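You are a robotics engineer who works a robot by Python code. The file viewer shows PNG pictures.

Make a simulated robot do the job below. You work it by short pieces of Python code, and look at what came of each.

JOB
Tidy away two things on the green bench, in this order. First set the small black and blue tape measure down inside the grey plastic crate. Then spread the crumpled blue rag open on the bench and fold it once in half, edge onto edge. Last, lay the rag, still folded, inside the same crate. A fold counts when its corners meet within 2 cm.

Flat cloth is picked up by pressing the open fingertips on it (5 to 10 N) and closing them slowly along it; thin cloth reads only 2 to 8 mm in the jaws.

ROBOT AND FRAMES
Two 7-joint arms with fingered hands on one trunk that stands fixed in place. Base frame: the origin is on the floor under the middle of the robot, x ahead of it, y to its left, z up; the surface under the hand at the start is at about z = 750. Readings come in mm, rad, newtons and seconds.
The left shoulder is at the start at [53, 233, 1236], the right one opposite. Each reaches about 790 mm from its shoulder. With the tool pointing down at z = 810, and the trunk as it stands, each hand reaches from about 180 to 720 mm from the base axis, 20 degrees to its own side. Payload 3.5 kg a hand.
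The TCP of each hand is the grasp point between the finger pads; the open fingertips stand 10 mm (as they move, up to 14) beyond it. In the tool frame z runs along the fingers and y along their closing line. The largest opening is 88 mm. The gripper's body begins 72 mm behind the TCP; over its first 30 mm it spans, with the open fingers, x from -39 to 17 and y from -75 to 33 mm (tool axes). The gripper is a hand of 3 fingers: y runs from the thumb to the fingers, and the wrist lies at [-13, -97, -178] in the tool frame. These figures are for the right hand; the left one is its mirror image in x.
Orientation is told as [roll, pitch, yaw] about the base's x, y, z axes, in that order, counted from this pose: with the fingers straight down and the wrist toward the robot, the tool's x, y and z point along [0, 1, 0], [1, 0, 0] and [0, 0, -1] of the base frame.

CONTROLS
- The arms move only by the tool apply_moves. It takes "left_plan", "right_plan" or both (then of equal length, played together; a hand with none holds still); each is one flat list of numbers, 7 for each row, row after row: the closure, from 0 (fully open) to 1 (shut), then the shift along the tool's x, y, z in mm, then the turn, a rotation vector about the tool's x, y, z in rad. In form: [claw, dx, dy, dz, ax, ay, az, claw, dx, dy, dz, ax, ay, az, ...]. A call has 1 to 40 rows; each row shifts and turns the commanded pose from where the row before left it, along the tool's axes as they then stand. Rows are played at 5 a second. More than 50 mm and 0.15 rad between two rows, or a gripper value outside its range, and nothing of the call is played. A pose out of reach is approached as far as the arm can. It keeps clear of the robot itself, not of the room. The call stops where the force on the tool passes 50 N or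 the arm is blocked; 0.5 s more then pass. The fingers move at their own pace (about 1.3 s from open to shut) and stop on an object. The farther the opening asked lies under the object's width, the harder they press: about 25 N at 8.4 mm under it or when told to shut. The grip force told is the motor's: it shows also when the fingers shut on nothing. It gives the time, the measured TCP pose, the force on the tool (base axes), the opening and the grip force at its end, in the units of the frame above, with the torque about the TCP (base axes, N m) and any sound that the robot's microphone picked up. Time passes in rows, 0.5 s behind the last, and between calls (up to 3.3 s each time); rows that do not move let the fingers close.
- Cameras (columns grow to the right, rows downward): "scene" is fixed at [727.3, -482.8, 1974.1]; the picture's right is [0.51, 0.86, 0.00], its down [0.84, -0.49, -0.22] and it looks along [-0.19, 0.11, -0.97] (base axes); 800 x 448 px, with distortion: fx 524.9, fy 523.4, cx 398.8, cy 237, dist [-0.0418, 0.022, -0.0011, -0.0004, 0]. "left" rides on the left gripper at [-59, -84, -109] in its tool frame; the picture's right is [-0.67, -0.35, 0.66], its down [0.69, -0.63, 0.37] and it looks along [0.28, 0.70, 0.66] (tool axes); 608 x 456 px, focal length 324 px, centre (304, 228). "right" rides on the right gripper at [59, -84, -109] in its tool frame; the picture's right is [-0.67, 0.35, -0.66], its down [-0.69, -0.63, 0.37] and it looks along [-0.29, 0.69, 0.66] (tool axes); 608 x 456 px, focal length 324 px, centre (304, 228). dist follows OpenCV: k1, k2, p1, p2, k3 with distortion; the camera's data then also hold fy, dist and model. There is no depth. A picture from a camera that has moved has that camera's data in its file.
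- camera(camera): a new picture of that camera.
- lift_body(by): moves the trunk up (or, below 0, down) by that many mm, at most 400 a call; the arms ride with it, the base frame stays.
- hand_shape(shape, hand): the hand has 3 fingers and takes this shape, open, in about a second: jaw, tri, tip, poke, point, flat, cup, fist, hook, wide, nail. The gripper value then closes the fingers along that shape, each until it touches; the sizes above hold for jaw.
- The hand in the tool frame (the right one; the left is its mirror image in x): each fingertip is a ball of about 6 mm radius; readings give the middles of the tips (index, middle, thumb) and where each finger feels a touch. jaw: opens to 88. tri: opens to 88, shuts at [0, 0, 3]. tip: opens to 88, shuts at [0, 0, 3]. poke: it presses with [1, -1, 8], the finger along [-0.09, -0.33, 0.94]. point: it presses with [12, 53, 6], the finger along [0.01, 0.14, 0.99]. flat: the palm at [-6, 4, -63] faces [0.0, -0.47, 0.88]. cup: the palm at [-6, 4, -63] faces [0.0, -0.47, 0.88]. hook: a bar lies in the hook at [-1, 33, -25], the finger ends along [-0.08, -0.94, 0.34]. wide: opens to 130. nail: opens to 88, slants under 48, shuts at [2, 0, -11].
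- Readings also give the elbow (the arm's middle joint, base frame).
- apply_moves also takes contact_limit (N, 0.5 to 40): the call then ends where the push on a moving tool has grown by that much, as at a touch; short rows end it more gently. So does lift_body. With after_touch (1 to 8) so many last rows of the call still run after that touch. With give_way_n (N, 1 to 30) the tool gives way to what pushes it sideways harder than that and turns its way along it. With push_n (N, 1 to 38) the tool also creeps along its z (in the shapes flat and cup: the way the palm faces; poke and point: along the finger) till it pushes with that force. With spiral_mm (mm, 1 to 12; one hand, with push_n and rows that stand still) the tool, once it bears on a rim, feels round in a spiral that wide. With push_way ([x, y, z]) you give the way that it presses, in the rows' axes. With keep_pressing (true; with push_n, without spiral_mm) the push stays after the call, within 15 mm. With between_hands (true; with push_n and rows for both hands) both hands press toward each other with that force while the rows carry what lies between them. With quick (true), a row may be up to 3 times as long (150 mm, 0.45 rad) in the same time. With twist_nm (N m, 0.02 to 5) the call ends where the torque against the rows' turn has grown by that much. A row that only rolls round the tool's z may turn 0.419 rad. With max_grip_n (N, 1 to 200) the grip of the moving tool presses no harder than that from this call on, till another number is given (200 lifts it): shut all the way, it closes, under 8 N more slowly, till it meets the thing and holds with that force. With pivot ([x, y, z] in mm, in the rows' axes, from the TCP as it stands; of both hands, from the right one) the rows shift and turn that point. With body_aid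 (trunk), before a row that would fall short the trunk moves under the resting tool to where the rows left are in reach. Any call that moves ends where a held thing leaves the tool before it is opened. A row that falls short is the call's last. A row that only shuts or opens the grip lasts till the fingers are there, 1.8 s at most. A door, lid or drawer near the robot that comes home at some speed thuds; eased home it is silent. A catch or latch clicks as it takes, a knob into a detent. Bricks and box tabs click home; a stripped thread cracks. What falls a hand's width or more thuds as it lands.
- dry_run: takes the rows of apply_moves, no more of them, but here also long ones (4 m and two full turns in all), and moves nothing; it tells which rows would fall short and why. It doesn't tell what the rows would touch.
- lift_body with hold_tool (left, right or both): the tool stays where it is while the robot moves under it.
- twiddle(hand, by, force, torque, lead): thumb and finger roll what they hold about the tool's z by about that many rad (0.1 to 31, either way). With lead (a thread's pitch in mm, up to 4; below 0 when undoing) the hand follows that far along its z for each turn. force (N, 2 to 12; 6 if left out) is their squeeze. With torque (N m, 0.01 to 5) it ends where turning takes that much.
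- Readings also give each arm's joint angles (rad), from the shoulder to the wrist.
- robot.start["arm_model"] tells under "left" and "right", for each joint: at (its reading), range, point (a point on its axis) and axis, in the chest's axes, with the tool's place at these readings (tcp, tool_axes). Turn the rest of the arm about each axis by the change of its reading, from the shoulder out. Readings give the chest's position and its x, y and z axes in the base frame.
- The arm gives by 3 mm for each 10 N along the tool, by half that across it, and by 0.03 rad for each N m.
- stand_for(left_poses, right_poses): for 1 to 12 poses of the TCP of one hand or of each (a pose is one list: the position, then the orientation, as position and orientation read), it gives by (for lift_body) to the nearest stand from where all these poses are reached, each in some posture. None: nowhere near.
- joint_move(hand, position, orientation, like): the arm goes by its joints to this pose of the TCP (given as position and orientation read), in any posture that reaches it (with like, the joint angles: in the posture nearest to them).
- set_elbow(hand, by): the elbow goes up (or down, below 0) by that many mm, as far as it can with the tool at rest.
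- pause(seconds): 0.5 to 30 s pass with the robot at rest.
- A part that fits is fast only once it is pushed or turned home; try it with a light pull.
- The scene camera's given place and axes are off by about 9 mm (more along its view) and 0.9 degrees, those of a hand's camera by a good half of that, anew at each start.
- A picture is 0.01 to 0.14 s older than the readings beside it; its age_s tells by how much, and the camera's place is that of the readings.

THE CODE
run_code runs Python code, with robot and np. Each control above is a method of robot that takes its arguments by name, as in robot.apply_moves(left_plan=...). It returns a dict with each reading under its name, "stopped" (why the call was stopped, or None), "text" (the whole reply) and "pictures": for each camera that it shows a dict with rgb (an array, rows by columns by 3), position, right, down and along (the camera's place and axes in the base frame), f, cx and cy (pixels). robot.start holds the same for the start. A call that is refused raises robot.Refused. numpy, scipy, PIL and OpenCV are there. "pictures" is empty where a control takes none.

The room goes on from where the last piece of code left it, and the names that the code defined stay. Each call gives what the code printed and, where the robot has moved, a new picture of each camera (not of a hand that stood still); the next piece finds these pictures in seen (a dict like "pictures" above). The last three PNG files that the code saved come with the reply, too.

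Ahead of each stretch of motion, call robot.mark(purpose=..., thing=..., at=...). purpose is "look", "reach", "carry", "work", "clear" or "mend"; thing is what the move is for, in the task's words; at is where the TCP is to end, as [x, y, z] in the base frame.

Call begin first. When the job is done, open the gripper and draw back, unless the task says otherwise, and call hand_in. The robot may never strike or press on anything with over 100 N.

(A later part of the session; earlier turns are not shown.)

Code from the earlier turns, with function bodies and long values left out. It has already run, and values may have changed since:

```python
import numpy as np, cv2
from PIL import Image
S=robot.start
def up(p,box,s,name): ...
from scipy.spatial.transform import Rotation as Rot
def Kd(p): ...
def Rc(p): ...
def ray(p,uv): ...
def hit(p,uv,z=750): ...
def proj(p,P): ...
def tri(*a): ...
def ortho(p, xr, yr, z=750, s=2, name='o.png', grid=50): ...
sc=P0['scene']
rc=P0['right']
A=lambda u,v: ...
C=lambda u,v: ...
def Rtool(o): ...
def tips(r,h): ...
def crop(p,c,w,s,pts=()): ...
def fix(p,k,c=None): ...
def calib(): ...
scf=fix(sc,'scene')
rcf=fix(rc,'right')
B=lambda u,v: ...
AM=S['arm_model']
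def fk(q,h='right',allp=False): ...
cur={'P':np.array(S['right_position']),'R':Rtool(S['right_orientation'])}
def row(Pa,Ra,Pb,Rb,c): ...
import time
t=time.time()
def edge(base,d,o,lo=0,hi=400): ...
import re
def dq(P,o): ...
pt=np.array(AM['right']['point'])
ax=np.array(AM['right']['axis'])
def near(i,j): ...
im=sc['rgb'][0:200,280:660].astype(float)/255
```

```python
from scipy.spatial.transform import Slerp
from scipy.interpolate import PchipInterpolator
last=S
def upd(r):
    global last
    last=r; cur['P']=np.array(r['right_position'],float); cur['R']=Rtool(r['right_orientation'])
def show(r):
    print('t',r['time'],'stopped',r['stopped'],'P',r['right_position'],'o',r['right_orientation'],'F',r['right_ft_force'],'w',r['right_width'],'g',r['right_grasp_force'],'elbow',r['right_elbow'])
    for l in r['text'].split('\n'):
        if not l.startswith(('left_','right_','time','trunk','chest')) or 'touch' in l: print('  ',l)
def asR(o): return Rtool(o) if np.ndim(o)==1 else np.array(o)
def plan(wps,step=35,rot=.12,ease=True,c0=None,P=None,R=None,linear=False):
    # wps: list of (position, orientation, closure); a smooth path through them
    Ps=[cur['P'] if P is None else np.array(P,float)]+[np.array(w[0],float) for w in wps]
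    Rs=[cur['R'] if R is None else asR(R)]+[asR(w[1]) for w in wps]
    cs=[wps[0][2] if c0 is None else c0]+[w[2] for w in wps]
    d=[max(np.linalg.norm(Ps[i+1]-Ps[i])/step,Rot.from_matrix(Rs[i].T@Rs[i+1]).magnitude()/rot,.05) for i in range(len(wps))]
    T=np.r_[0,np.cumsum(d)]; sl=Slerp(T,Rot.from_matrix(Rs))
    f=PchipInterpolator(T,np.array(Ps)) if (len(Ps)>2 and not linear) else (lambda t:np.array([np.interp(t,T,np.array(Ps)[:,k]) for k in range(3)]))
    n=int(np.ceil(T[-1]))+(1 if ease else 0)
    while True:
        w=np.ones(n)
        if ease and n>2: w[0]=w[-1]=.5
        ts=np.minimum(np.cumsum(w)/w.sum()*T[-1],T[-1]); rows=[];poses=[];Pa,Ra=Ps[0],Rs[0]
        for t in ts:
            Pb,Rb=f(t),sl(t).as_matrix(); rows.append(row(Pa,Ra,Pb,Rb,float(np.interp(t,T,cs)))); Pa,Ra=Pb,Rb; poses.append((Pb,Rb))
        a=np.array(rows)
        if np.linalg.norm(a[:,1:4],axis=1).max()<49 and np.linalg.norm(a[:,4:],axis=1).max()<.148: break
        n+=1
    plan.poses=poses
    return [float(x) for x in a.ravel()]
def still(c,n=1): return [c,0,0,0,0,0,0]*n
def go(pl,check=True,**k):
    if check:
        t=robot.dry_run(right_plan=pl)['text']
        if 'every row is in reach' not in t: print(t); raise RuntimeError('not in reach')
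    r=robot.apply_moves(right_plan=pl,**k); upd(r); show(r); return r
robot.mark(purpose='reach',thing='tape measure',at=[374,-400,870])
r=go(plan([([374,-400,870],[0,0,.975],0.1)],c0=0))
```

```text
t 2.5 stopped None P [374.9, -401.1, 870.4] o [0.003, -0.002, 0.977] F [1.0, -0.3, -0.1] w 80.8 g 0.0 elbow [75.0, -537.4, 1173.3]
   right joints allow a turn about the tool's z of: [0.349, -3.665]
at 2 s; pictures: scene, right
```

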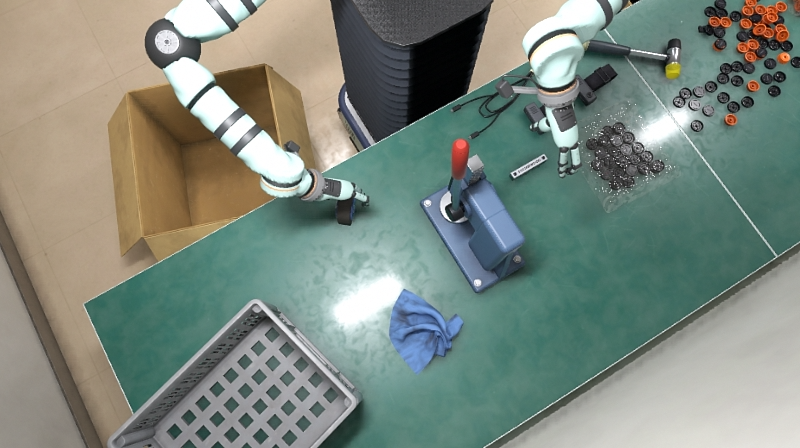

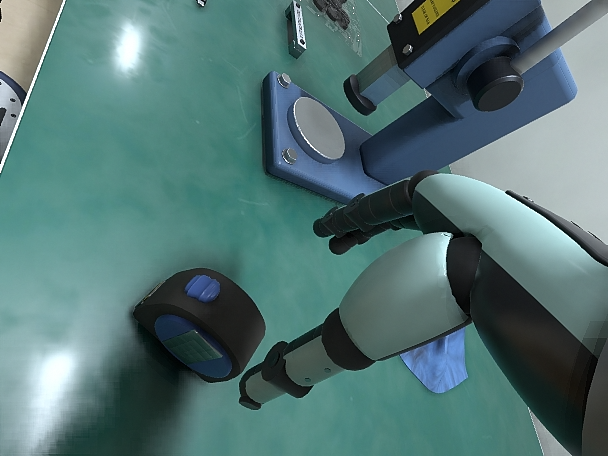

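```python
P1=dict(seen); r1=last
print(robot.dry_run(right_plan=still(.1))['text'])
robot.mark(purpose='reach',thing='tape measure',at=[374,-400,870])
r=robot.lift_body(by=-250,hold_tool='both'); upd(r); print(r['text'])
```

```text
every row is in reach
right fingertips at the last pose, as now bent (base frame): [[395.0, -358.0, 869.0], [406.0, -366.0, 868.0], [348.0, -436.0, 869.0]]
time: 4.2
left_position: [555.9, -55.2, 1109.0]
left_orientation: [0.003, 0.0, -0.001]
left_ft_force: [-0.3, 0.3, 0.1]
left_moment: [0.02, -0.01, 0.02]
left_width: 87.6
left_grasp_force: 0.0
left_shape: jaw
left_fingertips: [[-4.3, 49.4, 2.2], [9.1, 50.4, 3.4], [0.3, -49.9, 0.6]]
left_joint angles: [1.988, 0.513, -1.307, 1.41, 1.808, -1.785, 1.895]
left_elbow: [361.7, 232.3, 1259.2]
right_position: [375.0, -400.8, 870.5]
right_orientation: [0.001, -0.002, 0.976]
right_ft_force: [0.6, -0.8, 1.2]
right_moment: [0.0, -0.01, 0.01]
right_width: 80.6
right_grasp_force: 0.1
right_shape: jaw
right_fingertips: [[4.6, 45.6, 4.7], [-9.7, 45.8, 3.7], [0.1, -45.2, 1.8]]
right_joint angles: [-0.063, 1.777, -0.274, 1.93, 2.471, -0.724, -0.939]
right_elbow: [82.9, -536.2, 1190.1]
right hand out of reach, approached as far as the arm can: row 1
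trunk travel left (down, up): [-225.0, 230.0]
chest position: [14.7, -1.4, 1147.7]
chest axes: [[0.9898, 0.0003, -0.1425], [0.0, 1.0, 0.0019], [0.1425, -0.0019, 0.9898]]
at 4 s; pictures: scene
```

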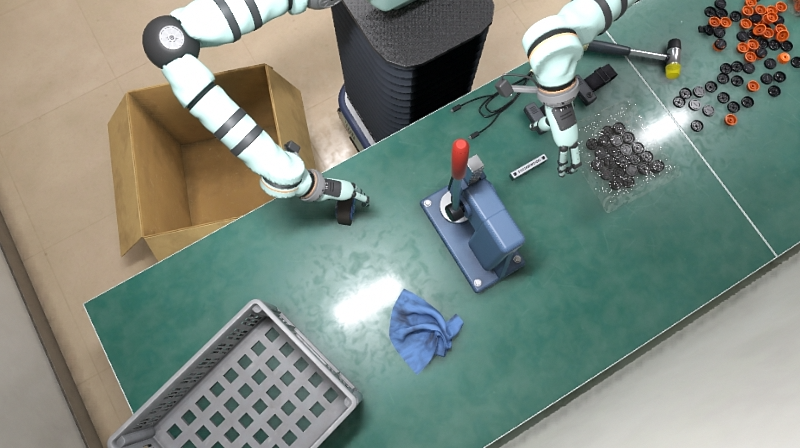

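```python
p=fix(P1['right'],'right')
im=cv2.resize((255*(rc['rgb'][150:456,370:608]/255.)**.6).astype('u1'),None,fx=4,fy=4,interpolation=cv2.INTER_CUBIC)
for z,col in ((870,(255,0,0)),(900,(0,255,0)),(930,(0,0,255))):
    c=np.array([hit(scf,B(*u),z) for u in [(1118,522),(703,104),(98,695)]])
    q=(proj(rcf,c)-[370,150]+.5)*4
    cv2.polylines(im,[q.astype(np.int32)],False,col,1)
Image.fromarray(im).save('a.png')
im=cv2.resize((255*(p['rgb'][240:410,110:310]/255.)**.6).astype('u1'),None,fx=5,fy=5,interpolation=cv2.INTER_CUBIC)
c=np.array([374,-400,786.]);a=np.array([.83,-.56,0]);n=np.array([.56,.83,0])
for s,rad in((-15,36),(15,36),(-18,27)):
    pts=[c+s*n+rad*(np.cos(t)*a+np.sin(t)*np.array([0,0,1])) for t in np.linspace(0,2*np.pi,40)]
    cv2.polylines(im,[((proj(p,pts)-[110,240]+.5)*5).astype(np.int32)],False,(255,0,0),1)
Image.fromarray(im).save('b.png')
print(tri((rcf,C(330,908)),(p,(204,286)),(scf,A(186,260))))
print(tri((rcf,(169,135)),(p,(290,156)),(scf,A(510,292))))
```

```text
(array([ 353. , -384.8,  815.1]), [1.7, 2.0, 1.4])
(array([ 456.8, -226.4,  778.9]), [1.2, 1.3, 0.5])
at 4 s; pictures: a.png, b.png
```

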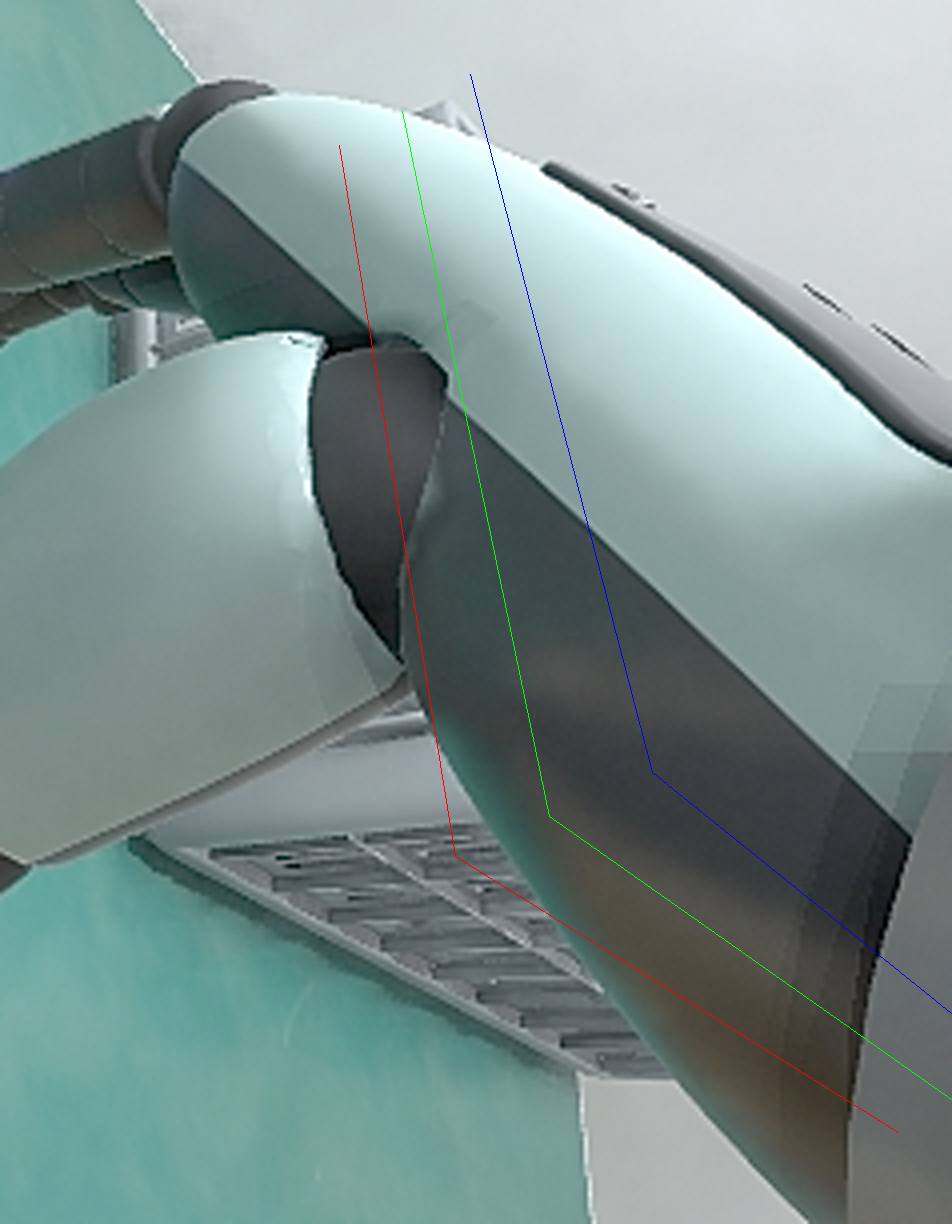

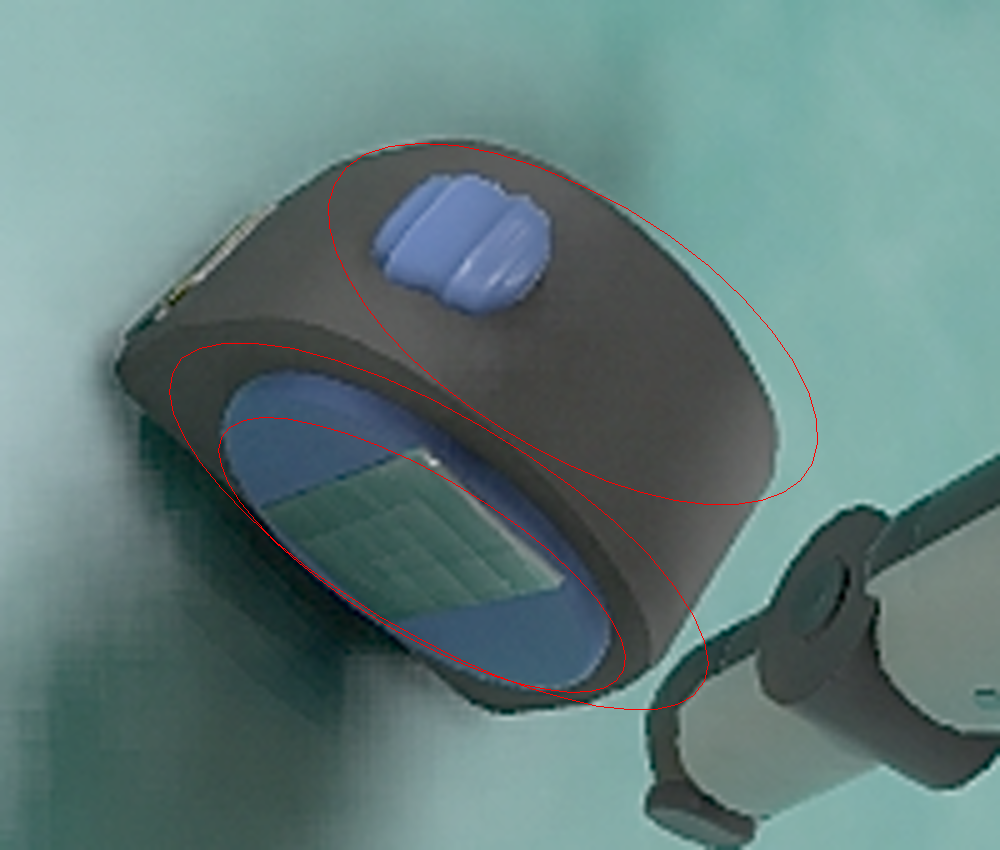

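```python
ZR=919
print(tri((scf,B(1112,522)),(rcf,(370+445/4-.5,150+103/4-.5))))
c=[hit(scf,B(*u),ZR) for u in [(703,104),(1118,522),(98,695)]]
eu=c[1]-c[0];ev=c[2]-c[0];print(np.linalg.norm(eu),np.linalg.norm(ev),np.degrees(np.arctan2(eu[1],eu[0])),np.degrees(np.arctan2(ev[1],ev[0])))
an=np.radians(15.4);eu=np.array([np.cos(an),np.sin(an),0]);ev=np.array([np.sin(an),-np.cos(an),0]);O=np.array([504,-679,0.])
def L2B(u,v,z): return O+u*eu+v*ev+[0,0,z]
def B2L(P): P=np.asarray(P);return np.stack([(P-O)@eu,(P-O)@ev,P[...,2]],-1)
print('outer',B2L(np.array(c)))
print('inner rim',[B2L(hit(scf,B(*u),ZR)) for u in [(900,328),(420,425),(1000,640)]])
def chest(r): return np.array(r['chest position'],float),np.array(r['chest axes'],float).T
def armpts(r):
    Pc,Rch=chest(r);t,R,pts=fk(r['right_joint angles'],allp=True);return pts@Rch.T+Pc
def handsph(P,R,w=40):
    W=np.array([-13,-97,-178.]);a=np.array([0,.6,.8])
    s=[(W,44),(W+45*a,40),(W+80*a,41),((-11,-50,-87),28),((-11,-20,-87),28),((-8,8,-80),25),((62,-90,-116),23),((35,-72,-120),12),
       ((0,-45,-55),17),((0,-w/2-14,-25),11),((0,-w/2-6,2),8),((-3,w/2+6,3),14),((-3,w/2+14,-25),16),((-3,30,-55),18)]
    return [(P+R@np.array(p,float),r) for p,r in s]
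im=cv2.resize(seen['scene']['rgb'][0:260,120:420],None,fx=4,fy=4,interpolation=cv2.INTER_CUBIC)
ap=armpts(last);sp=handsph(cur['P'],cur['R'],80)+[(ap[5]+(ap[3]-ap[5])*t,36) for t in (.25,.5,.75)]+[(ap[3],50)]
for P,rad in sp:
    q=(proj(scf,P)[0]-[120,0]+.5)*4;d=(P-scf['position'])@scf['along'];cv2.circle(im,(int(q[0]),int(q[1])),int(rad*525/d*4),(255,0,0),1)
Image.fromarray(im).save('a.png')
```

```text
(array([ 761.2, -582.3,  916.1]), [1.2, 1.2])
294.47844331935624 396.47936209577045 15.65258658025169 -74.4840803283881
outer [[-17.9 -26.9 919. ]
 [276.6 -28.2 919. ]
 [-17.1 369.6 919. ]]
inner rim [array([133.9, -19.1, 919. ]), array([ -1.4, 177.8, 919. ]), array([274.5,  50.1, 919. ])]
at 4 s; pictures: a.png
```

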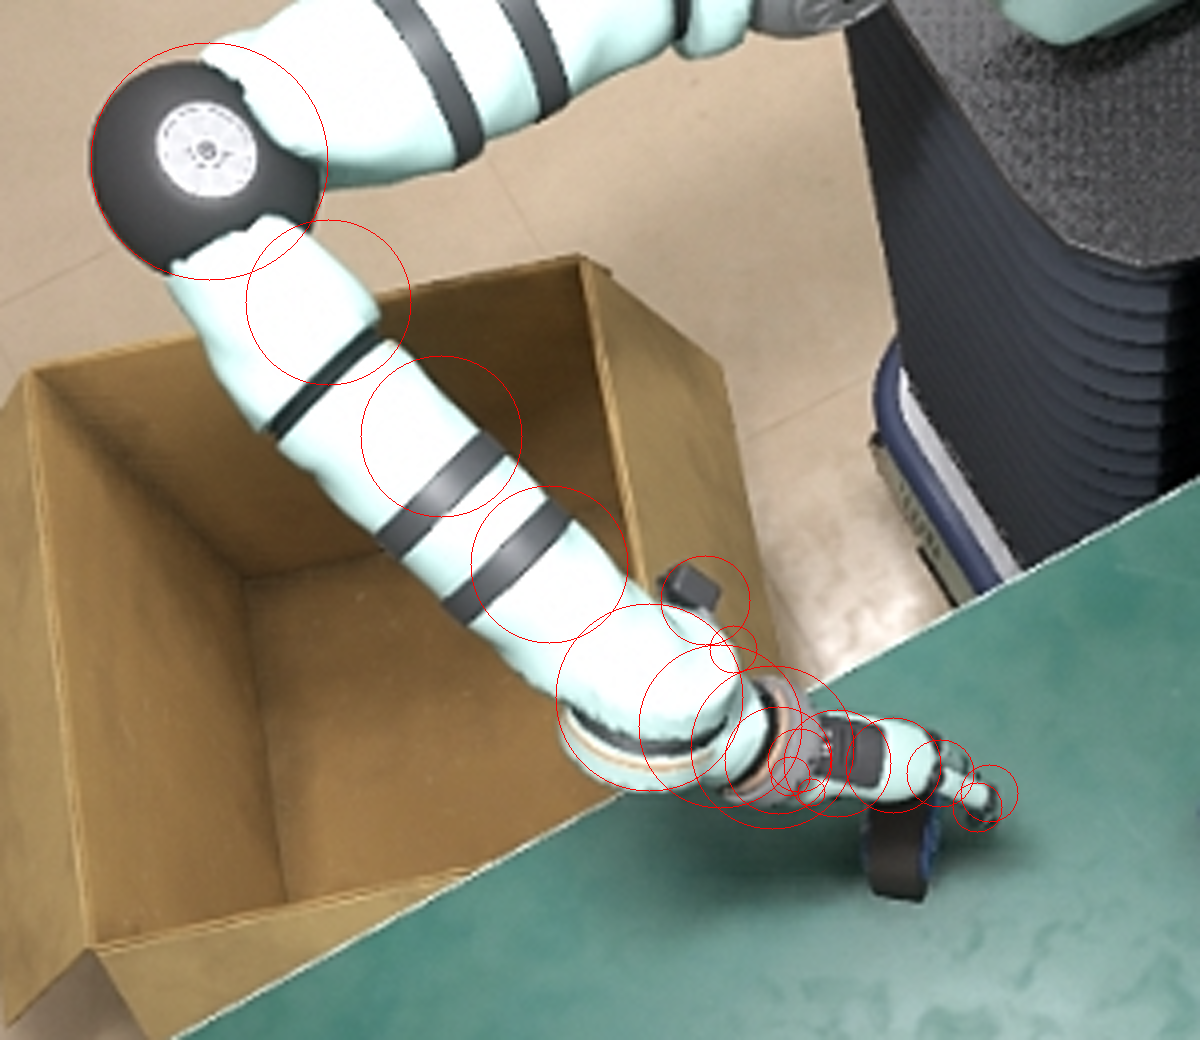

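```python
def wall_d(P):
    u,v,z=B2L(P);ds=[]
    for (u0,u1,v0,v1) in [(-20,-2,-32,372),(268,282,-32,372),(-20,282,-32,-14),(-20,282,350,372)]:
        ds.append(np.linalg.norm([max(u0-u,0,u-u1),max(v0-v,0,v-v1),max(z-ZR,0)]))
    return min(ds)
SH=np.array([160,-235,985.])
def clear(P,R,w=40,E=None):
    s=handsph(P,R,w);W=s[0][0]
    E=W+(SH-W)*.49 if E is None else E
    s+=[(W+(E-W)*t,38) for t in np.linspace(.1,1,12)]
    d=[wall_d(p)-r for p,r in s];return min(d),int(np.argmin(d)),np.linalg.norm(W-SH)
for u,v in [(45,150),(45,165),(45,180),(60,165),(60,180),(45,195),(200,50),(215,50),(215,70)]:
    best=[]
    for yaw in np.arange(-1.5,-.3,.1):
        for pi in np.arange(-.45,.2,.05):
            for ro in (-.1,0,.1):
                c_,i,L=clear(L2B(u,v,809),Rtool([ro,pi,0]).__rmatmul__(Rot.from_euler('z',yaw).as_matrix()),60)
                best.append((round(min(c_,590-L),1),round(c_),i,round(L),round(ro,2),round(pi,2),round(yaw,2)))
    print(u,v,max(best))
```

```text
45 150 (np.float64(-1.4), 0, 2, 591, 0, np.float64(-0.25), np.float64(-1.4))
45 165 (np.float64(-4.9), -4, 2, 595, -0.1, np.float64(-0.3), np.float64(-1.2))
45 180 (np.float64(-11.3), -10, 15, 601, 0, np.float64(-0.35), np.float64(-1.3))
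60 165 (np.float64(-5.5), -4, 14, 596, 0, np.float64(-0.3), np.float64(-1.2))
60 180 (np.float64(-11.7), -12, 0, 601, -0.1, np.float64(-0.35), np.float64(-1.0))
45 195 (np.float64(-18.1), -18, 0, 606, -0.1, np.float64(-0.4), np.float64(-1.1))
200 50 (np.float64(-9.0), -7, 7, 599, 0.1, np.float64(-0.1), np.float64(-0.5))
215 50 (np.float64(-11.9), -12, 1, 602, 0.1, np.float64(-0.1), np.float64(-0.6))
215 70 (np.float64(-12.0), -12, 7, 602, 0.1, np.float64(-0.25), np.float64(-0.5))
at 4 s; pictures: none, as the robot has not moved
```

```python
def bound(base,d,o,lo,hi):
    b0=None
    for i in range(7):
        m=(lo+hi)/2;b=dq(np.array(base)+m*np.array(d),o)
        if b is None: hi=m
        else: lo=m;b0=b
    P=np.array(base)+lo*np.array(d);return P,P+Rtool(o)@[-13,-97,-178],b0
Ws=[]
for z in (760,810,900,1000):
  for ang in (0,-.85):
    d=[np.cos(ang),np.sin(ang),0];o=bound([100,-237,z],d,[0,0,ang],650,800);print(z,ang,o);Ws.append(o[1])
qs=np.array(last['right_joint angles'])
for q4 in (.035,.1,.2,.3,.4,.6):
    q=qs.copy();q[3]=q4;pts=fk(q,allp=True)[2];print(q4,np.linalg.norm(pts[5]-pts[1]))
```

```text
760 0 (array([ 862.5, -237. ,  760. ]), array([ 765.5, -250. ,  938. ]), -200.0)
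760 -0.85 (array([ 582.4, -786.1,  760. ]), array([ 508.6, -721.8,  938. ]), -200.0)
810 0 (array([ 859., -237.,  810.]), array([ 762., -250.,  988.]), -200.0)
810 -0.85 (array([ 579.3, -782.6,  810. ]), array([ 505.5, -718.3,  988. ]), -200.0)
900 0 (array([ 840.2, -237. ,  900. ]), array([ 743.2, -250. , 1078. ]), -200.0)
900 -0.85 (array([ 566.9, -768.5,  900. ]), array([ 493.1, -704.2, 1078. ]), -150.0)
1000 0 (array([ 802.7, -237. , 1000. ]), array([ 705.7, -250. , 1178. ]), -200.0)
1000 -0.85 (array([ 551.4, -750.9, 1000. ]), array([ 477.6, -686.6, 1178. ]), -100.0)
0.035 587.9950048684476
0.1 589.2297803976791
0.2 589.9148178008007
0.3 589.1263614534703
0.4 586.866386056996
0.6 577.9581909032919
at 4 s; pictures: scene
```

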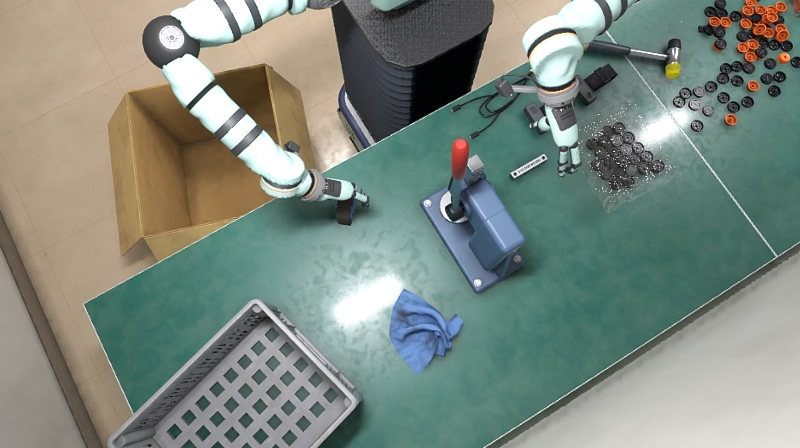

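```python
def Ryp(yaw,pitch=0,roll=0): return Rot.from_euler('z',yaw).as_matrix()@Rtool([roll,pitch,0])
robot.mark(purpose='reach',thing='tape measure',at=[371,-397,807])
pl=plan([([371,-397,807],Ryp(.975,-.2),.3)],step=20,c0=.1)+[.5,0,0,0,0,0,0]+still(1)
r=go(pl,max_grip_n=22)
print(r['right_fingertips'],r['right_joint angles'])
```

```text
t 9.4 stopped None P [369.9, -395.6, 808.2] o [0.001, -0.201, 0.977] F [-0.7, 0.1, -0.3] w 0.1 g 22.2 elbow [55.4, -538.7, 1103.6]
   right joints allow a turn about the tool's z of: [1.047, -3.665]
[[5.0, -0.8, 1.7], [-11.1, 1.1, 1.9], [-1.9, 3.6, -0.3]] [-0.141, 1.477, -0.239, 1.798, 2.539, -0.754, -1.232]
at 9 s; pictures: scene, right
```

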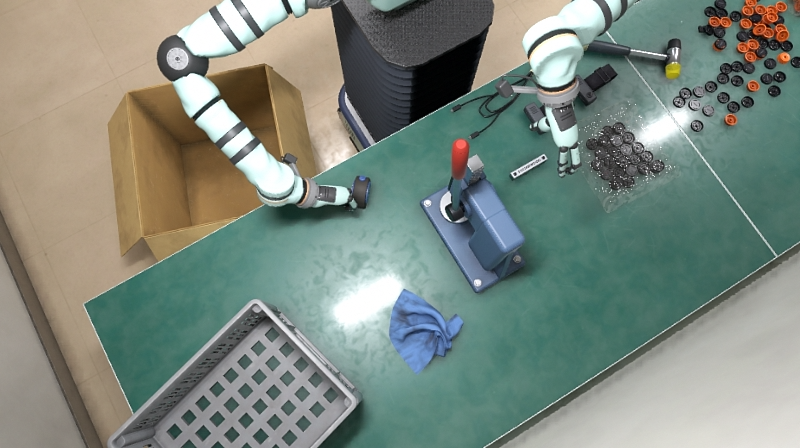

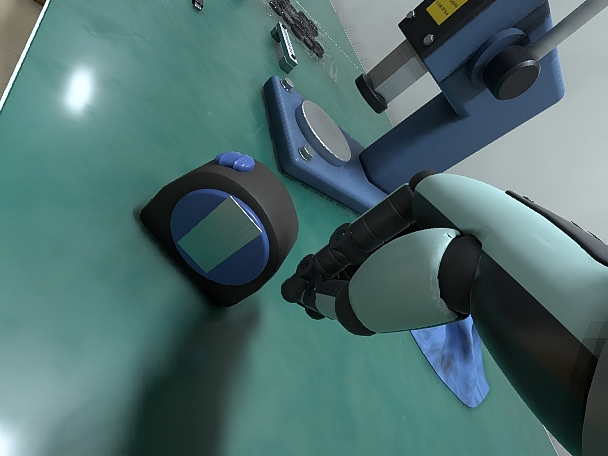

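```python
P2=dict(seen);r2=last
print(last['text'])
p2=fix(P2['right'],'right');s2=fix(P2['scene'],'scene')
im=cv2.resize((255*(p2['rgb'][130:340,120:360]/255.)**.6).astype('u1'),None,fx=5,fy=5,interpolation=cv2.INTER_CUBIC)
Image.fromarray(im).save('a.png')
Image.fromarray(np.hstack([crop(s2,(358,195),30,10),crop(scf,(346,208),30,10)])).save('b.png')
```

```text
time: 9.4
left_position: [555.7, -54.1, 1107.2]
left_orientation: [0.003, 0.002, -0.001]
left_ft_force: [-0.1, 0.9, -0.2]
left_mean force: [0.01, 0.01, -0.08]
left_moment: [0.0, -0.03, 0.01]
left_width: 87.6
left_grasp_force: 0.1
left_shape: jaw
left_fingertips: [[-4.3, 49.4, 2.2], [9.1, 50.4, 3.4], [0.3, -49.9, 0.6]]
left_joint angles: [1.988, 0.513, -1.307, 1.408, 1.808, -1.787, 1.894]
left_elbow: [362.1, 229.5, 1259.8]
right_position: [369.9, -395.6, 808.2]
right_orientation: [0.001, -0.201, 0.977]
right_ft_force: [-0.7, 0.1, -0.3]
right_mean force: [0.01, 0.09, -0.11]
right_moment: [-0.04, 0.03, -0.01]
right_width: 0.1
right_grasp_force: 22.2
right_shape: jaw
right_fingertips: [[5.0, -0.8, 1.7], [-11.1, 1.1, 1.9], [-1.9, 3.6, -0.3]]
right_joint angles: [-0.141, 1.477, -0.239, 1.798, 2.539, -0.754, -1.232]
right_elbow: [55.4, -538.7, 1103.6]
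right joints allow a turn about the tool's z of: [1.047, -3.665]
trunk travel left (down, up): [-225.0, 230.0]
chest position: [16.5, -2.1, 1146.7]
chest axes: [[0.9896, 0.0003, -0.144], [0.0, 1.0, 0.0019], [0.144, -0.0018, 0.9896]]
crop origin 328 165 scale 10 pts []
crop origin 316 178 scale 10 pts []
at 9 s; pictures: a.png, b.png
```

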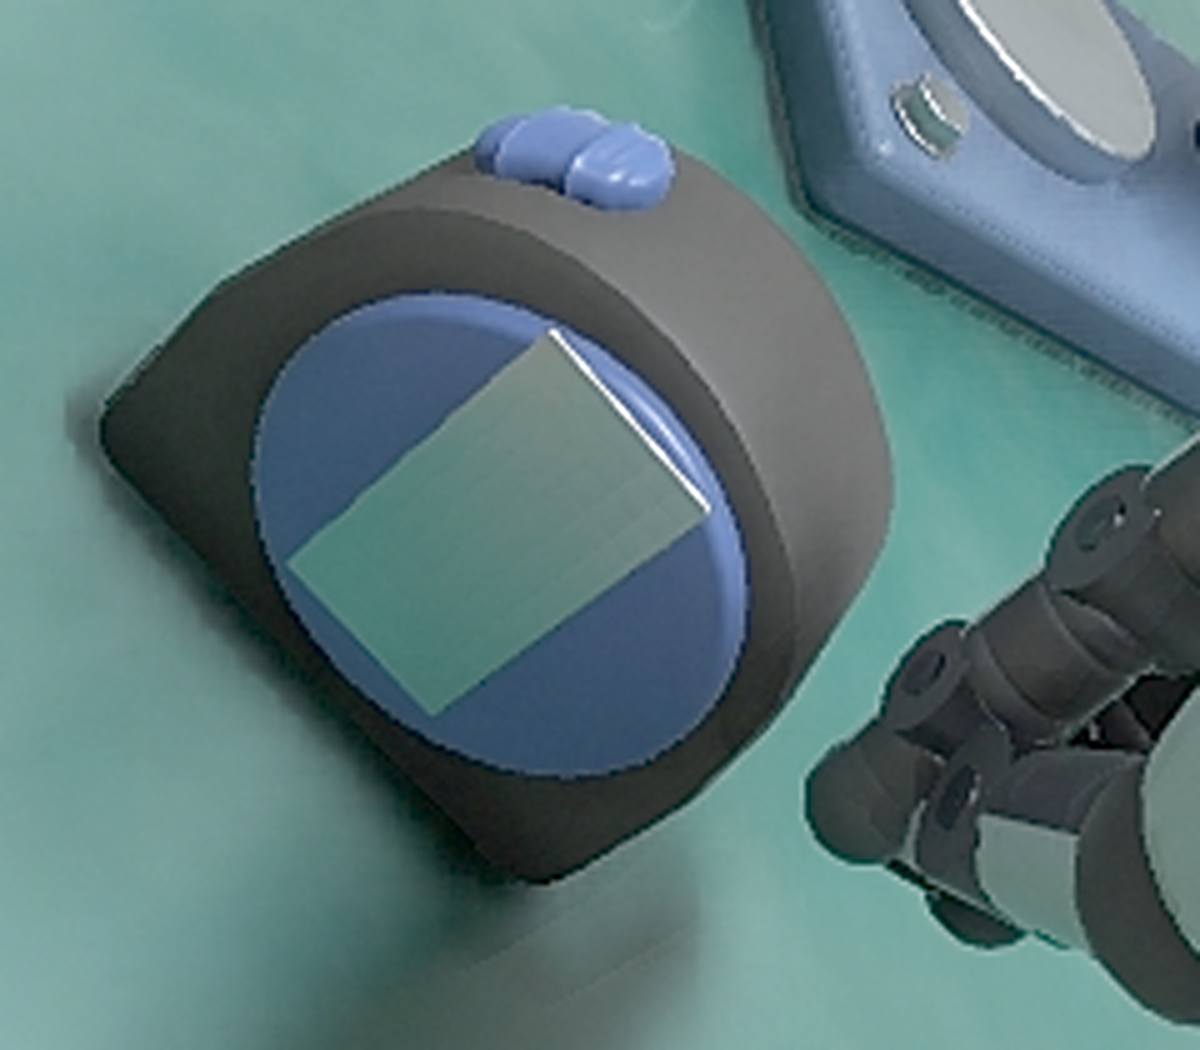

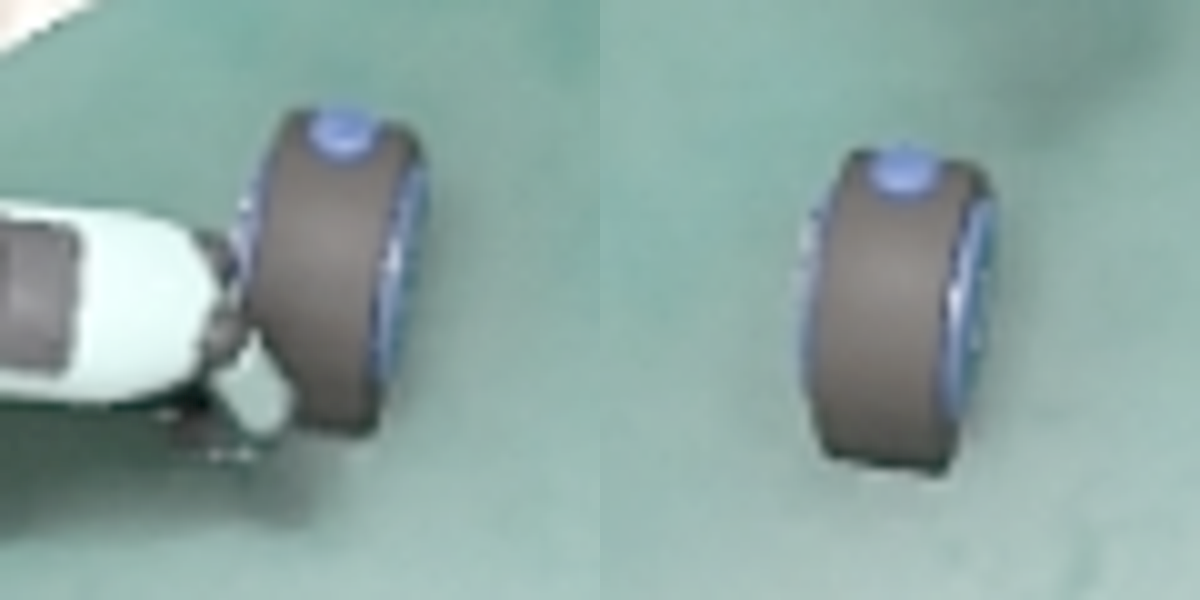

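```python
D=lambda u,v:(120+(u+.5)/5-.5,130+(v+.5)/5-.5)
b1=hit(p2,D(105,450),750.5);b2=hit(p2,D(535,884),750.5);print(b1,b2,np.linalg.norm(b1-b2),np.degrees(np.arctan2(*(b2-b1)[[1,0]])))
a=(b2-b1)/np.linalg.norm(b2-b1);n=np.array([-a[1],a[0],0])
def onplane(p,uv,Q,n):
    o,v=ray(p,uv);return o+v*((Q-o)@n)/(v@n)
for nm,uv,off in [('clipTL',(551,331),-4),('clipTR',(709,510),-4),('clipBR',(434,714),-4),('clipBL',(289,565),-4),('disc',(430,292),-1.5),('disc',(620,372),-1.5),('disc',(748,600),-1.5),('disc',(560,778),-1.5),('disc',(252,480),-1.5),('case',(430,208),0),('case',(670,355),0),('case',(797,610),0)]:
    X=onplane(p2,D(*uv),b1+off*n,n);print(nm,round((X-b1)@a,1),round(X[2]-750,1))
print(tri((p2,D(590,150)),(s2,(328+344/10-.5,165+132/10-.5))))
ortho(s2,(290,430),(-420,-280),z=815,s=5,name='a.png',grid=20)
for X in ([356,-347,750],): print((np.array(X)-b1)@a,(np.array(X)-b1)@n)
```

```text
[ 319.8 -334.2  750.5] [ 371.6 -378.1  750.5] 67.91333608561392 -40.286213775363215
clipTL 22.5 59.4
clipTR 44.3 59.0
clipBR 44.2 13.0
clipBL 22.3 13.1
disc 12.3 50.0
disc 29.4 60.2
disc 54.1 53.3
disc 58.6 17.3
disc 13.2 15.3
case 6.8 55.5
case 31.2 64.7
case 58.0 55.8
(array([ 335.6, -334.2,  816.3]), [0.1, 0.1])
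35.90401446148726 13.697967014782341
at 9 s; pictures: a.png
```

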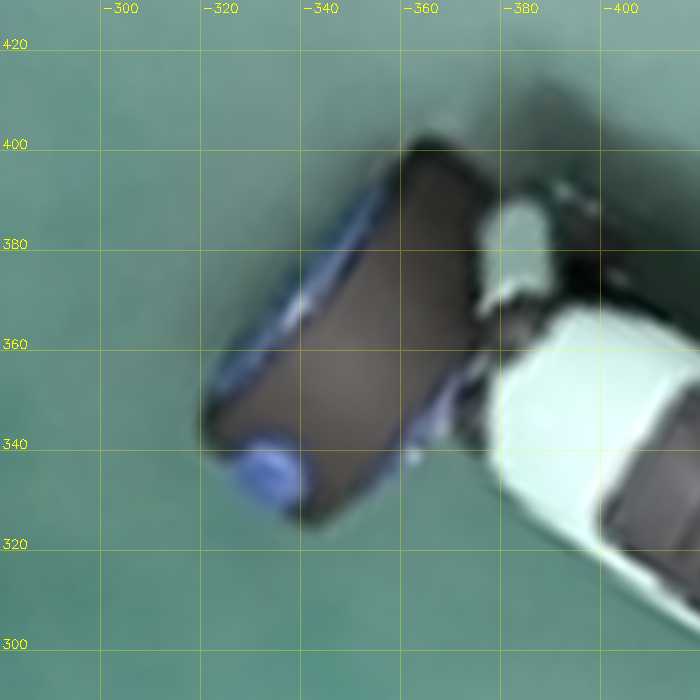

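```python
robot.mark(purpose='mend',thing='tape measure',at=[354,-346,796])
Rg=Ryp(.885,-.15)
pl=plan([([370,-395,838],Ryp(.96,-.19),.8),([362,-370,852],Ryp(.92,-.17),.15),([354.5,-346,845],Rg,.15),([354.5,-346,796],Rg,.2)],step=13,c0=1)
r=go(pl)
p=fix(r['pictures']['right'],'right')
im=cv2.resize((255*(p['rgb'][170:430,170:430]/255.)**.6).astype('u1'),None,fx=4,fy=4,interpolation=cv2.INTER_CUBIC)
for s_,h_ in [(22.5,59.4),(44.3,59),(44.2,13),(22.3,13.1)]:
    q=(proj(p,b1+s_*a-4*n+[0,0,h_-.5])[0]-[170,170]+.5)*4;cv2.drawMarker(im,(int(q[0]),int(q[1])),(255,0,0))
Image.fromarray(im).save('a.png')
T=tips(r,'right');print([(round((t-b1)@a,1),round((t-b1)@n,1),round(t[2]-750,1)) for t in T])
```

```text
t 12.3 stopped None P [354.4, -346.5, 796.9] o [0.002, -0.149, 0.88] F [0.6, -0.2, 0.7] w 71.0 g 0.1 elbow [63.6, -542.2, 1115.4]
   right joints allow a turn about the tool's z of: [0.175, -4.014]
Traceback (most recent call last):
  File "code17", line 6, in <module>
    p=fix(r['pictures']['right'],'right')
          ~~~~~~~~~~~~~^^^^^^^^^
KeyError: 'right'
at 12 s; pictures: scene, right
```

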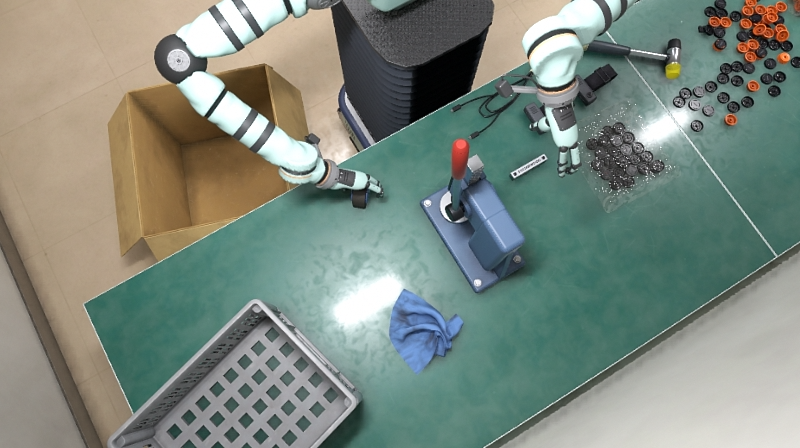

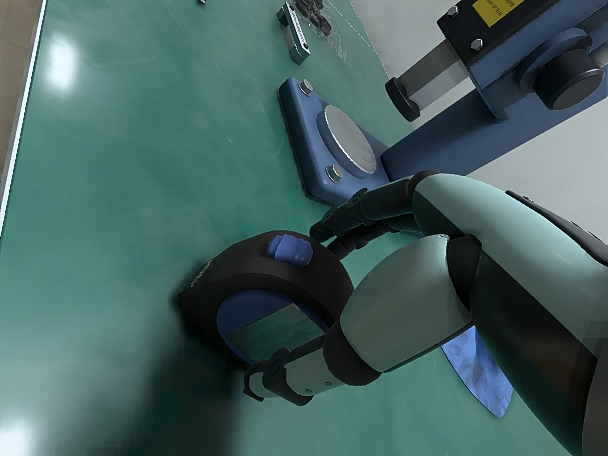

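```python
p=fix(seen['right'],'right')
im=cv2.resize((255*(p['rgb'][170:430,170:430]/255.)**.6).astype('u1'),None,fx=4,fy=4,interpolation=cv2.INTER_CUBIC)
for s_,h_ in [(22.5,59.4),(44.3,59),(44.2,13),(22.3,13.1)]:
    q=(proj(p,b1+s_*a-4*n+[0,0,h_-.5])[0]-[170,170]+.5)*4;cv2.drawMarker(im,(int(q[0]),int(q[1])),(255,0,0))
for X in (b1,b1+28*n):
    q=(proj(p,X)[0]-[170,170]+.5)*4;cv2.drawMarker(im,(int(q[0]),int(q[1])),(255,255,0))
Image.fromarray(im).save('a.png')
T=tips(last,'right');print([(round((t-b1)@a,1),round((t-b1)@n,1),round(t[2]-750,1)) for t in T])
```

```text
[(np.float64(29.3), np.float64(54.1), np.float64(48.8)), (np.float64(43.3), np.float64(54.0), np.float64(49.4)), (np.float64(35.0), np.float64(-26.9), np.float64(37.8))]
at 12 s; pictures: a.png
```

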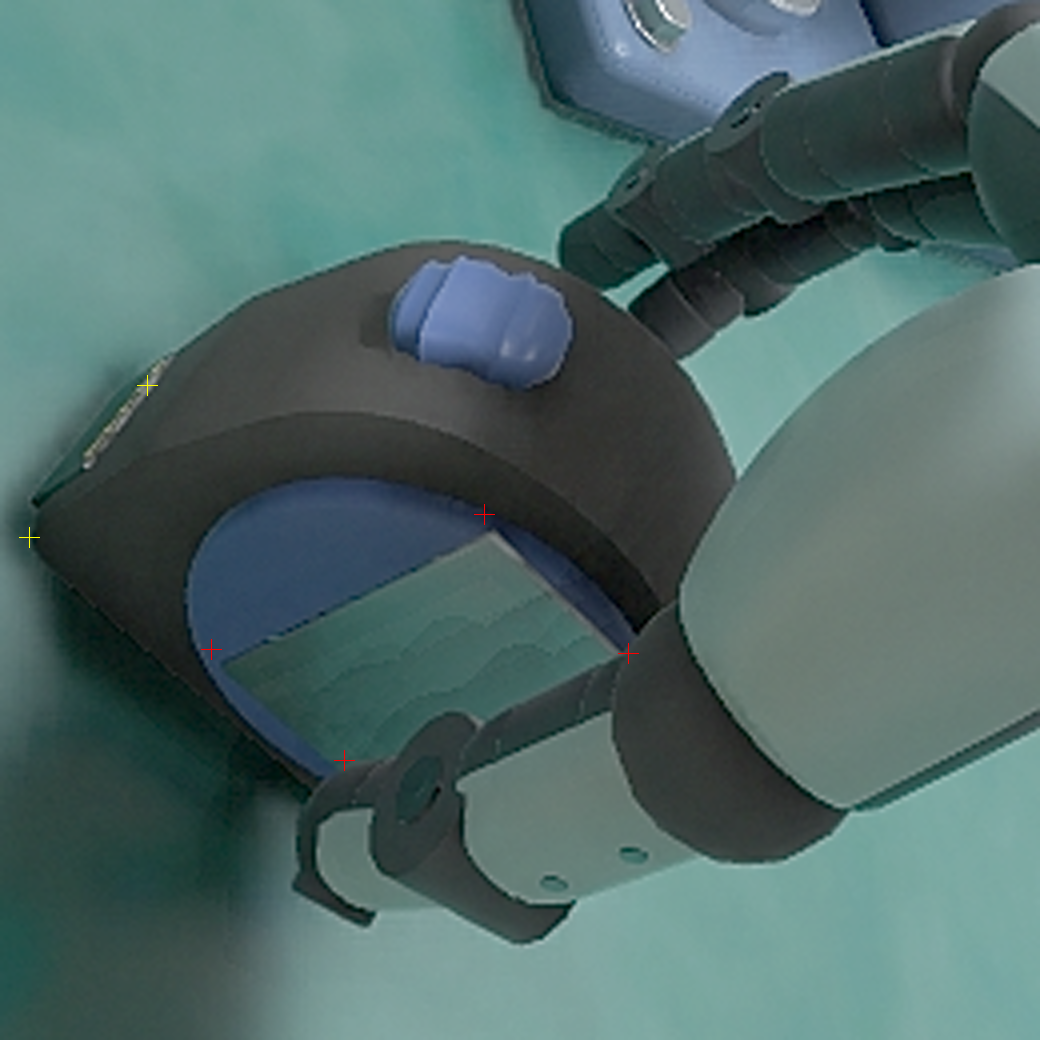

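```python
pl=sum([still(c) for c in (.35,.46,.52,.57,.61,.65,.7,.75,.75)],[])
r=go(pl,max_grip_n=12)
print(r['right_fingertips'])
```

```text
t 15.8 stopped None P [354.0, -346.3, 797.0] o [0.003, -0.148, 0.88] F [0.3, -0.6, 0.5] w 28.7 g 12.1 elbow [60.9, -541.0, 1119.0]
   right_touch: [[6.3, 16.9, 2.5], [-9.3, 15.9, 2.4], [-0.3, -16.0, 2.7]]
   right joints allow a turn about the tool's z of: [0.175, -4.014]
[[6.0, 20.1, 2.6], [-9.0, 20.9, 2.6], [0.3, -19.8, 1.7]]
at 16 s; pictures: scene, right
```

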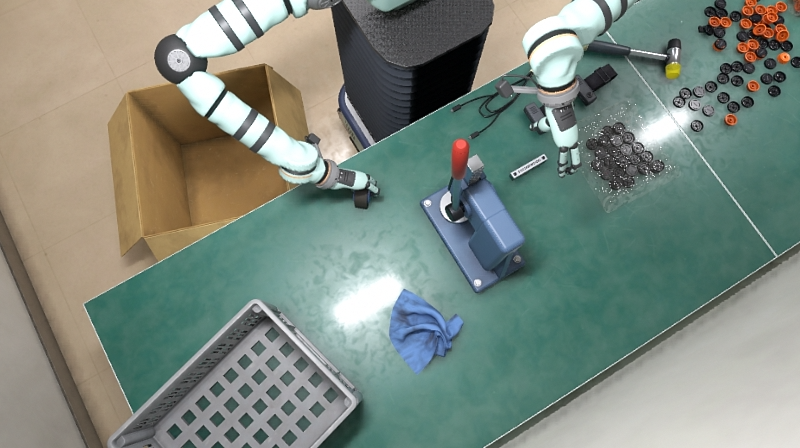

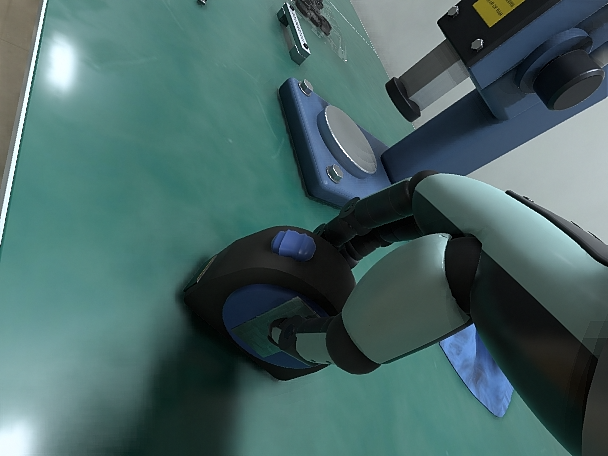

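```python
tgt=[520,-640,1000]
robot.mark(purpose='carry',thing='tape measure',at=tgt)
pl=plan([([356,-350,840],Ryp(.84,-.15),.75),([430,-470,950],Ryp(0,-.15),.75),(tgt,Ryp(-1.0,-.15),.75)],step=28)
print(len(pl)/7)
r=go(pl)
print(r['right_joint angles'],r['right_fingertips'])
```

```text
18.0
t 20.7 stopped None P [521.0, -637.0, 1000.2] o [0.003, -0.151, -1.002] F [-0.4, -0.8, -3.2] w 27.9 g 12.1 elbow [181.5, -472.9, 1271.4]
   right_touch: [[4.6, 15.4, 2.6], [-8.5, 16.1, 2.0], [0.8, -16.5, 2.7]]
   right joints allow a turn about the tool's z of: [0.698, -0.524]
[-0.906, 2.3, 0.499, 1.304, 1.618, -0.86, 1.648] [[5.7, 19.2, 3.3], [-8.9, 20.1, 2.7], [0.8, -20.1, 2.2]]
at 21 s; pictures: scene, right
```

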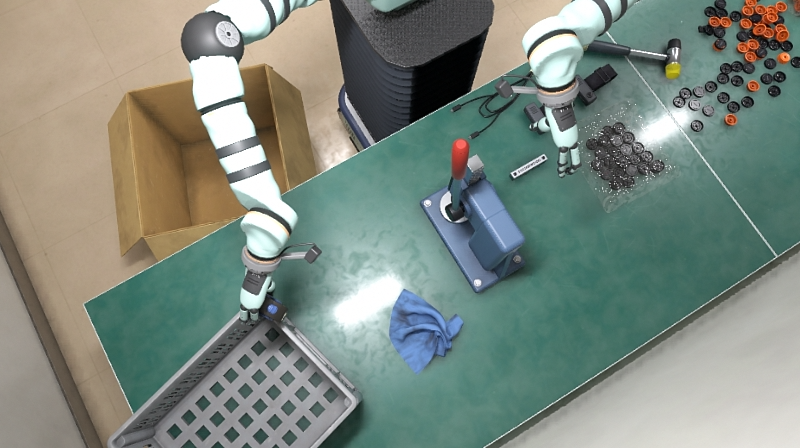

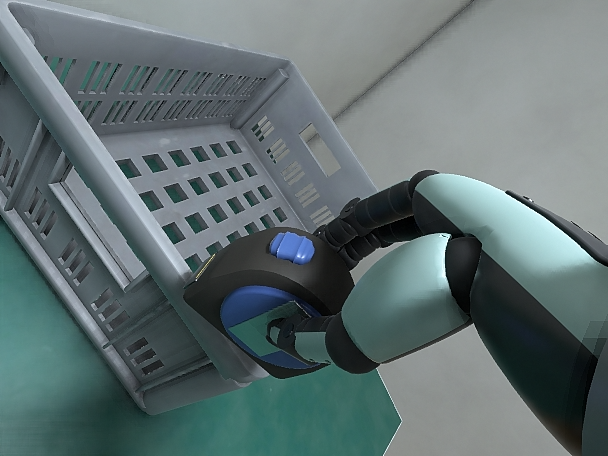

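```python
P3=dict(seen);r3=last
robot.mark(purpose='carry',thing='tape measure',at=[521,-637,1000])
r=robot.lift_body(by=-115,hold_tool='both'); upd(r); print(r['text'])
s4=robot.camera(camera='scene')['pictures']['scene']
ims=[cv2.resize((255*(x['rgb'][0:170,320:520]/255.)**.5).astype('u1'),None,fx=2.5,fy=2.5,interpolation=cv2.INTER_CUBIC) for x in (sc,P3['scene'],s4)]
Image.fromarray(np.hstack(ims)).save('a.png')
```

```text
time: 23.2
left_position: [556.7, -54.9, 1108.3]
left_orientation: [0.003, 0.002, -0.001]
left_ft_force: [-0.7, -0.7, -0.9]
left_moment: [0.03, 0.03, -0.02]
left_width: 87.6
left_grasp_force: 0.1
left_shape: jaw
left_fingertips: [[-4.3, 49.4, 2.2], [9.1, 50.4, 3.4], [0.3, -49.9, 0.6]]
left_joint angles: [2.393, 0.593, -1.23, 1.344, 2.14, -2.061, 1.957]
left_elbow: [379.2, 223.3, 1197.9]
right_position: [520.8, -638.7, 999.9]
right_orientation: [0.005, -0.151, -1.002]
right_ft_force: [-0.3, 0.0, -2.3]
right_moment: [-0.01, 0.0, -0.04]
right_width: 27.8
right_grasp_force: 12.1
right_shape: jaw
right_fingertips: [[5.7, 19.2, 3.3], [-8.9, 20.1, 2.7], [0.5, -20.4, 2.1]]
right_touch: [[4.3, 16.5, 3.3], [-8.8, 15.5, 1.6], [0.3, -16.3, 2.9]]
right_joint angles: [-0.302, 1.913, 0.756, 1.436, 1.644, -1.56, 1.529]
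right_elbow: [156.9, -520.1, 1110.5]
trunk travel left (down, up): [-110.0, 345.0]
chest position: [66.7, -1.7, 1023.6]
chest axes: [[0.9514, 0.0006, -0.308], [0.0001, 1.0, 0.0023], [0.308, -0.0022, 0.9514]]
at 23 s; pictures: scene, a.png
```

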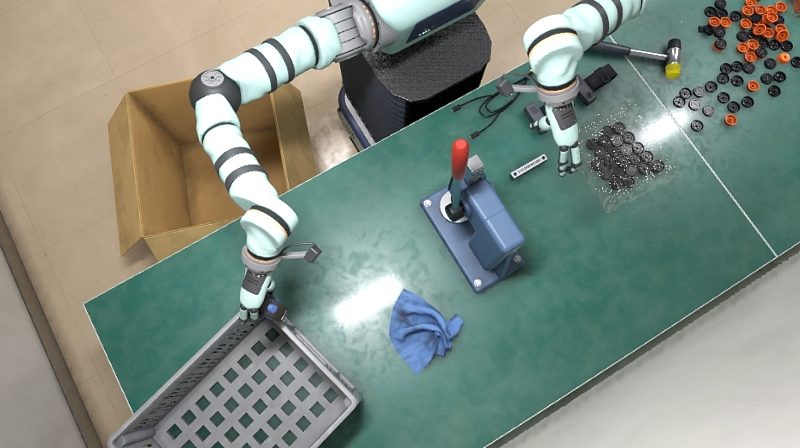

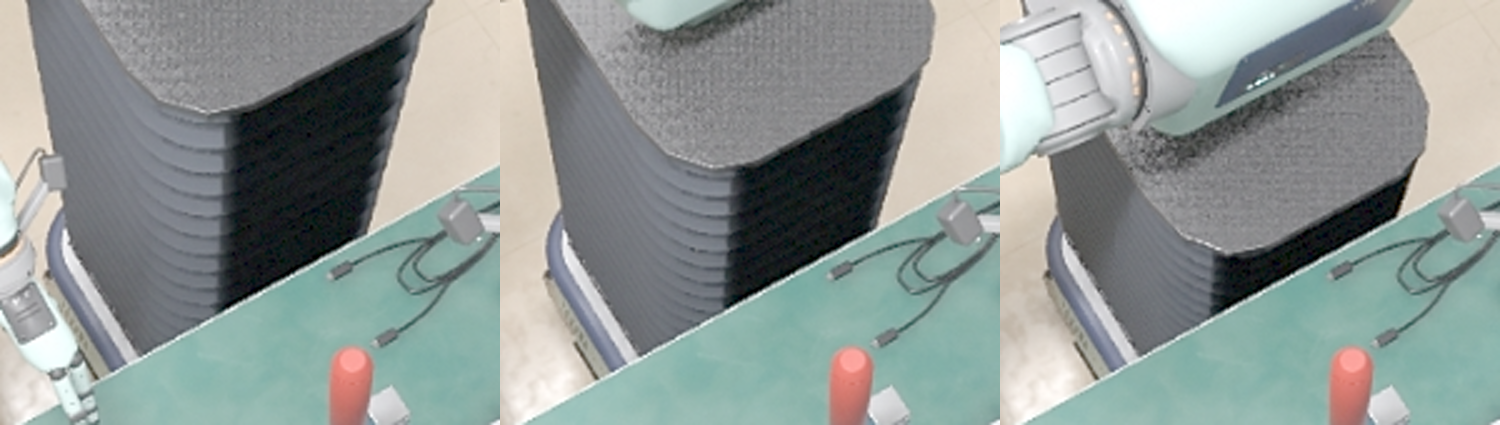

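```python
r=robot.lift_body(by=-98,hold_tool='both'); upd(r); print(r['text'])
print(armpts(r))
```

```text
time: 25.4
left_position: [555.3, -55.5, 1109.5]
left_orientation: [0.003, 0.0, -0.001]
left_ft_force: [-1.2, -0.4, -0.2]
left_moment: [0.02, 0.01, -0.01]
left_width: 87.6
left_grasp_force: 0.1
left_shape: jaw
left_fingertips: [[-4.3, 49.4, 2.2], [9.1, 50.4, 3.4], [0.3, -49.9, 0.6]]
left_joint angles: [2.862, 0.546, -1.23, 1.023, 2.45, -2.367, 1.97]
left_elbow: [381.6, 186.5, 1132.1]
right_position: [519.6, -639.2, 1000.4]
right_orientation: [0.005, -0.151, -1.002]
right_ft_force: [0.3, 0.1, -2.2]
right_moment: [0.02, 0.02, -0.01]
right_width: 27.8
right_grasp_force: 12.1
right_shape: jaw
right_fingertips: [[5.7, 19.2, 3.3], [-8.9, 20.1, 2.7], [0.5, -20.4, 2.1]]
right_touch: [[4.8, 16.3, 3.4], [-9.1, 15.8, 2.1], [-0.7, -15.9, 3.8]]
right_joint angles: [0.084, 1.881, 1.103, 1.311, 1.782, -2.15, 1.489]
right_elbow: [218.2, -519.0, 982.4]
trunk travel left (down, up): [-12.0, 443.0]
chest position: [120.7, -2.0, 901.3]
chest axes: [[0.8722, 0.0011, -0.4892], [0.0001, 1.0, 0.0024], [0.4892, -0.0022, 0.8722]]
[[ 153.9 -173.   883.7]
 [ 155.5 -240.3  883. ]
 [ 168.9 -326.4  907. ]
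 [ 222.1 -519.   980.1]
 [ 291.  -545.  1041.4]
 [ 440.7 -539.5 1165.4]
 [ 462.2 -572.6 1127. ]]
at 25 s; pictures: scene
```

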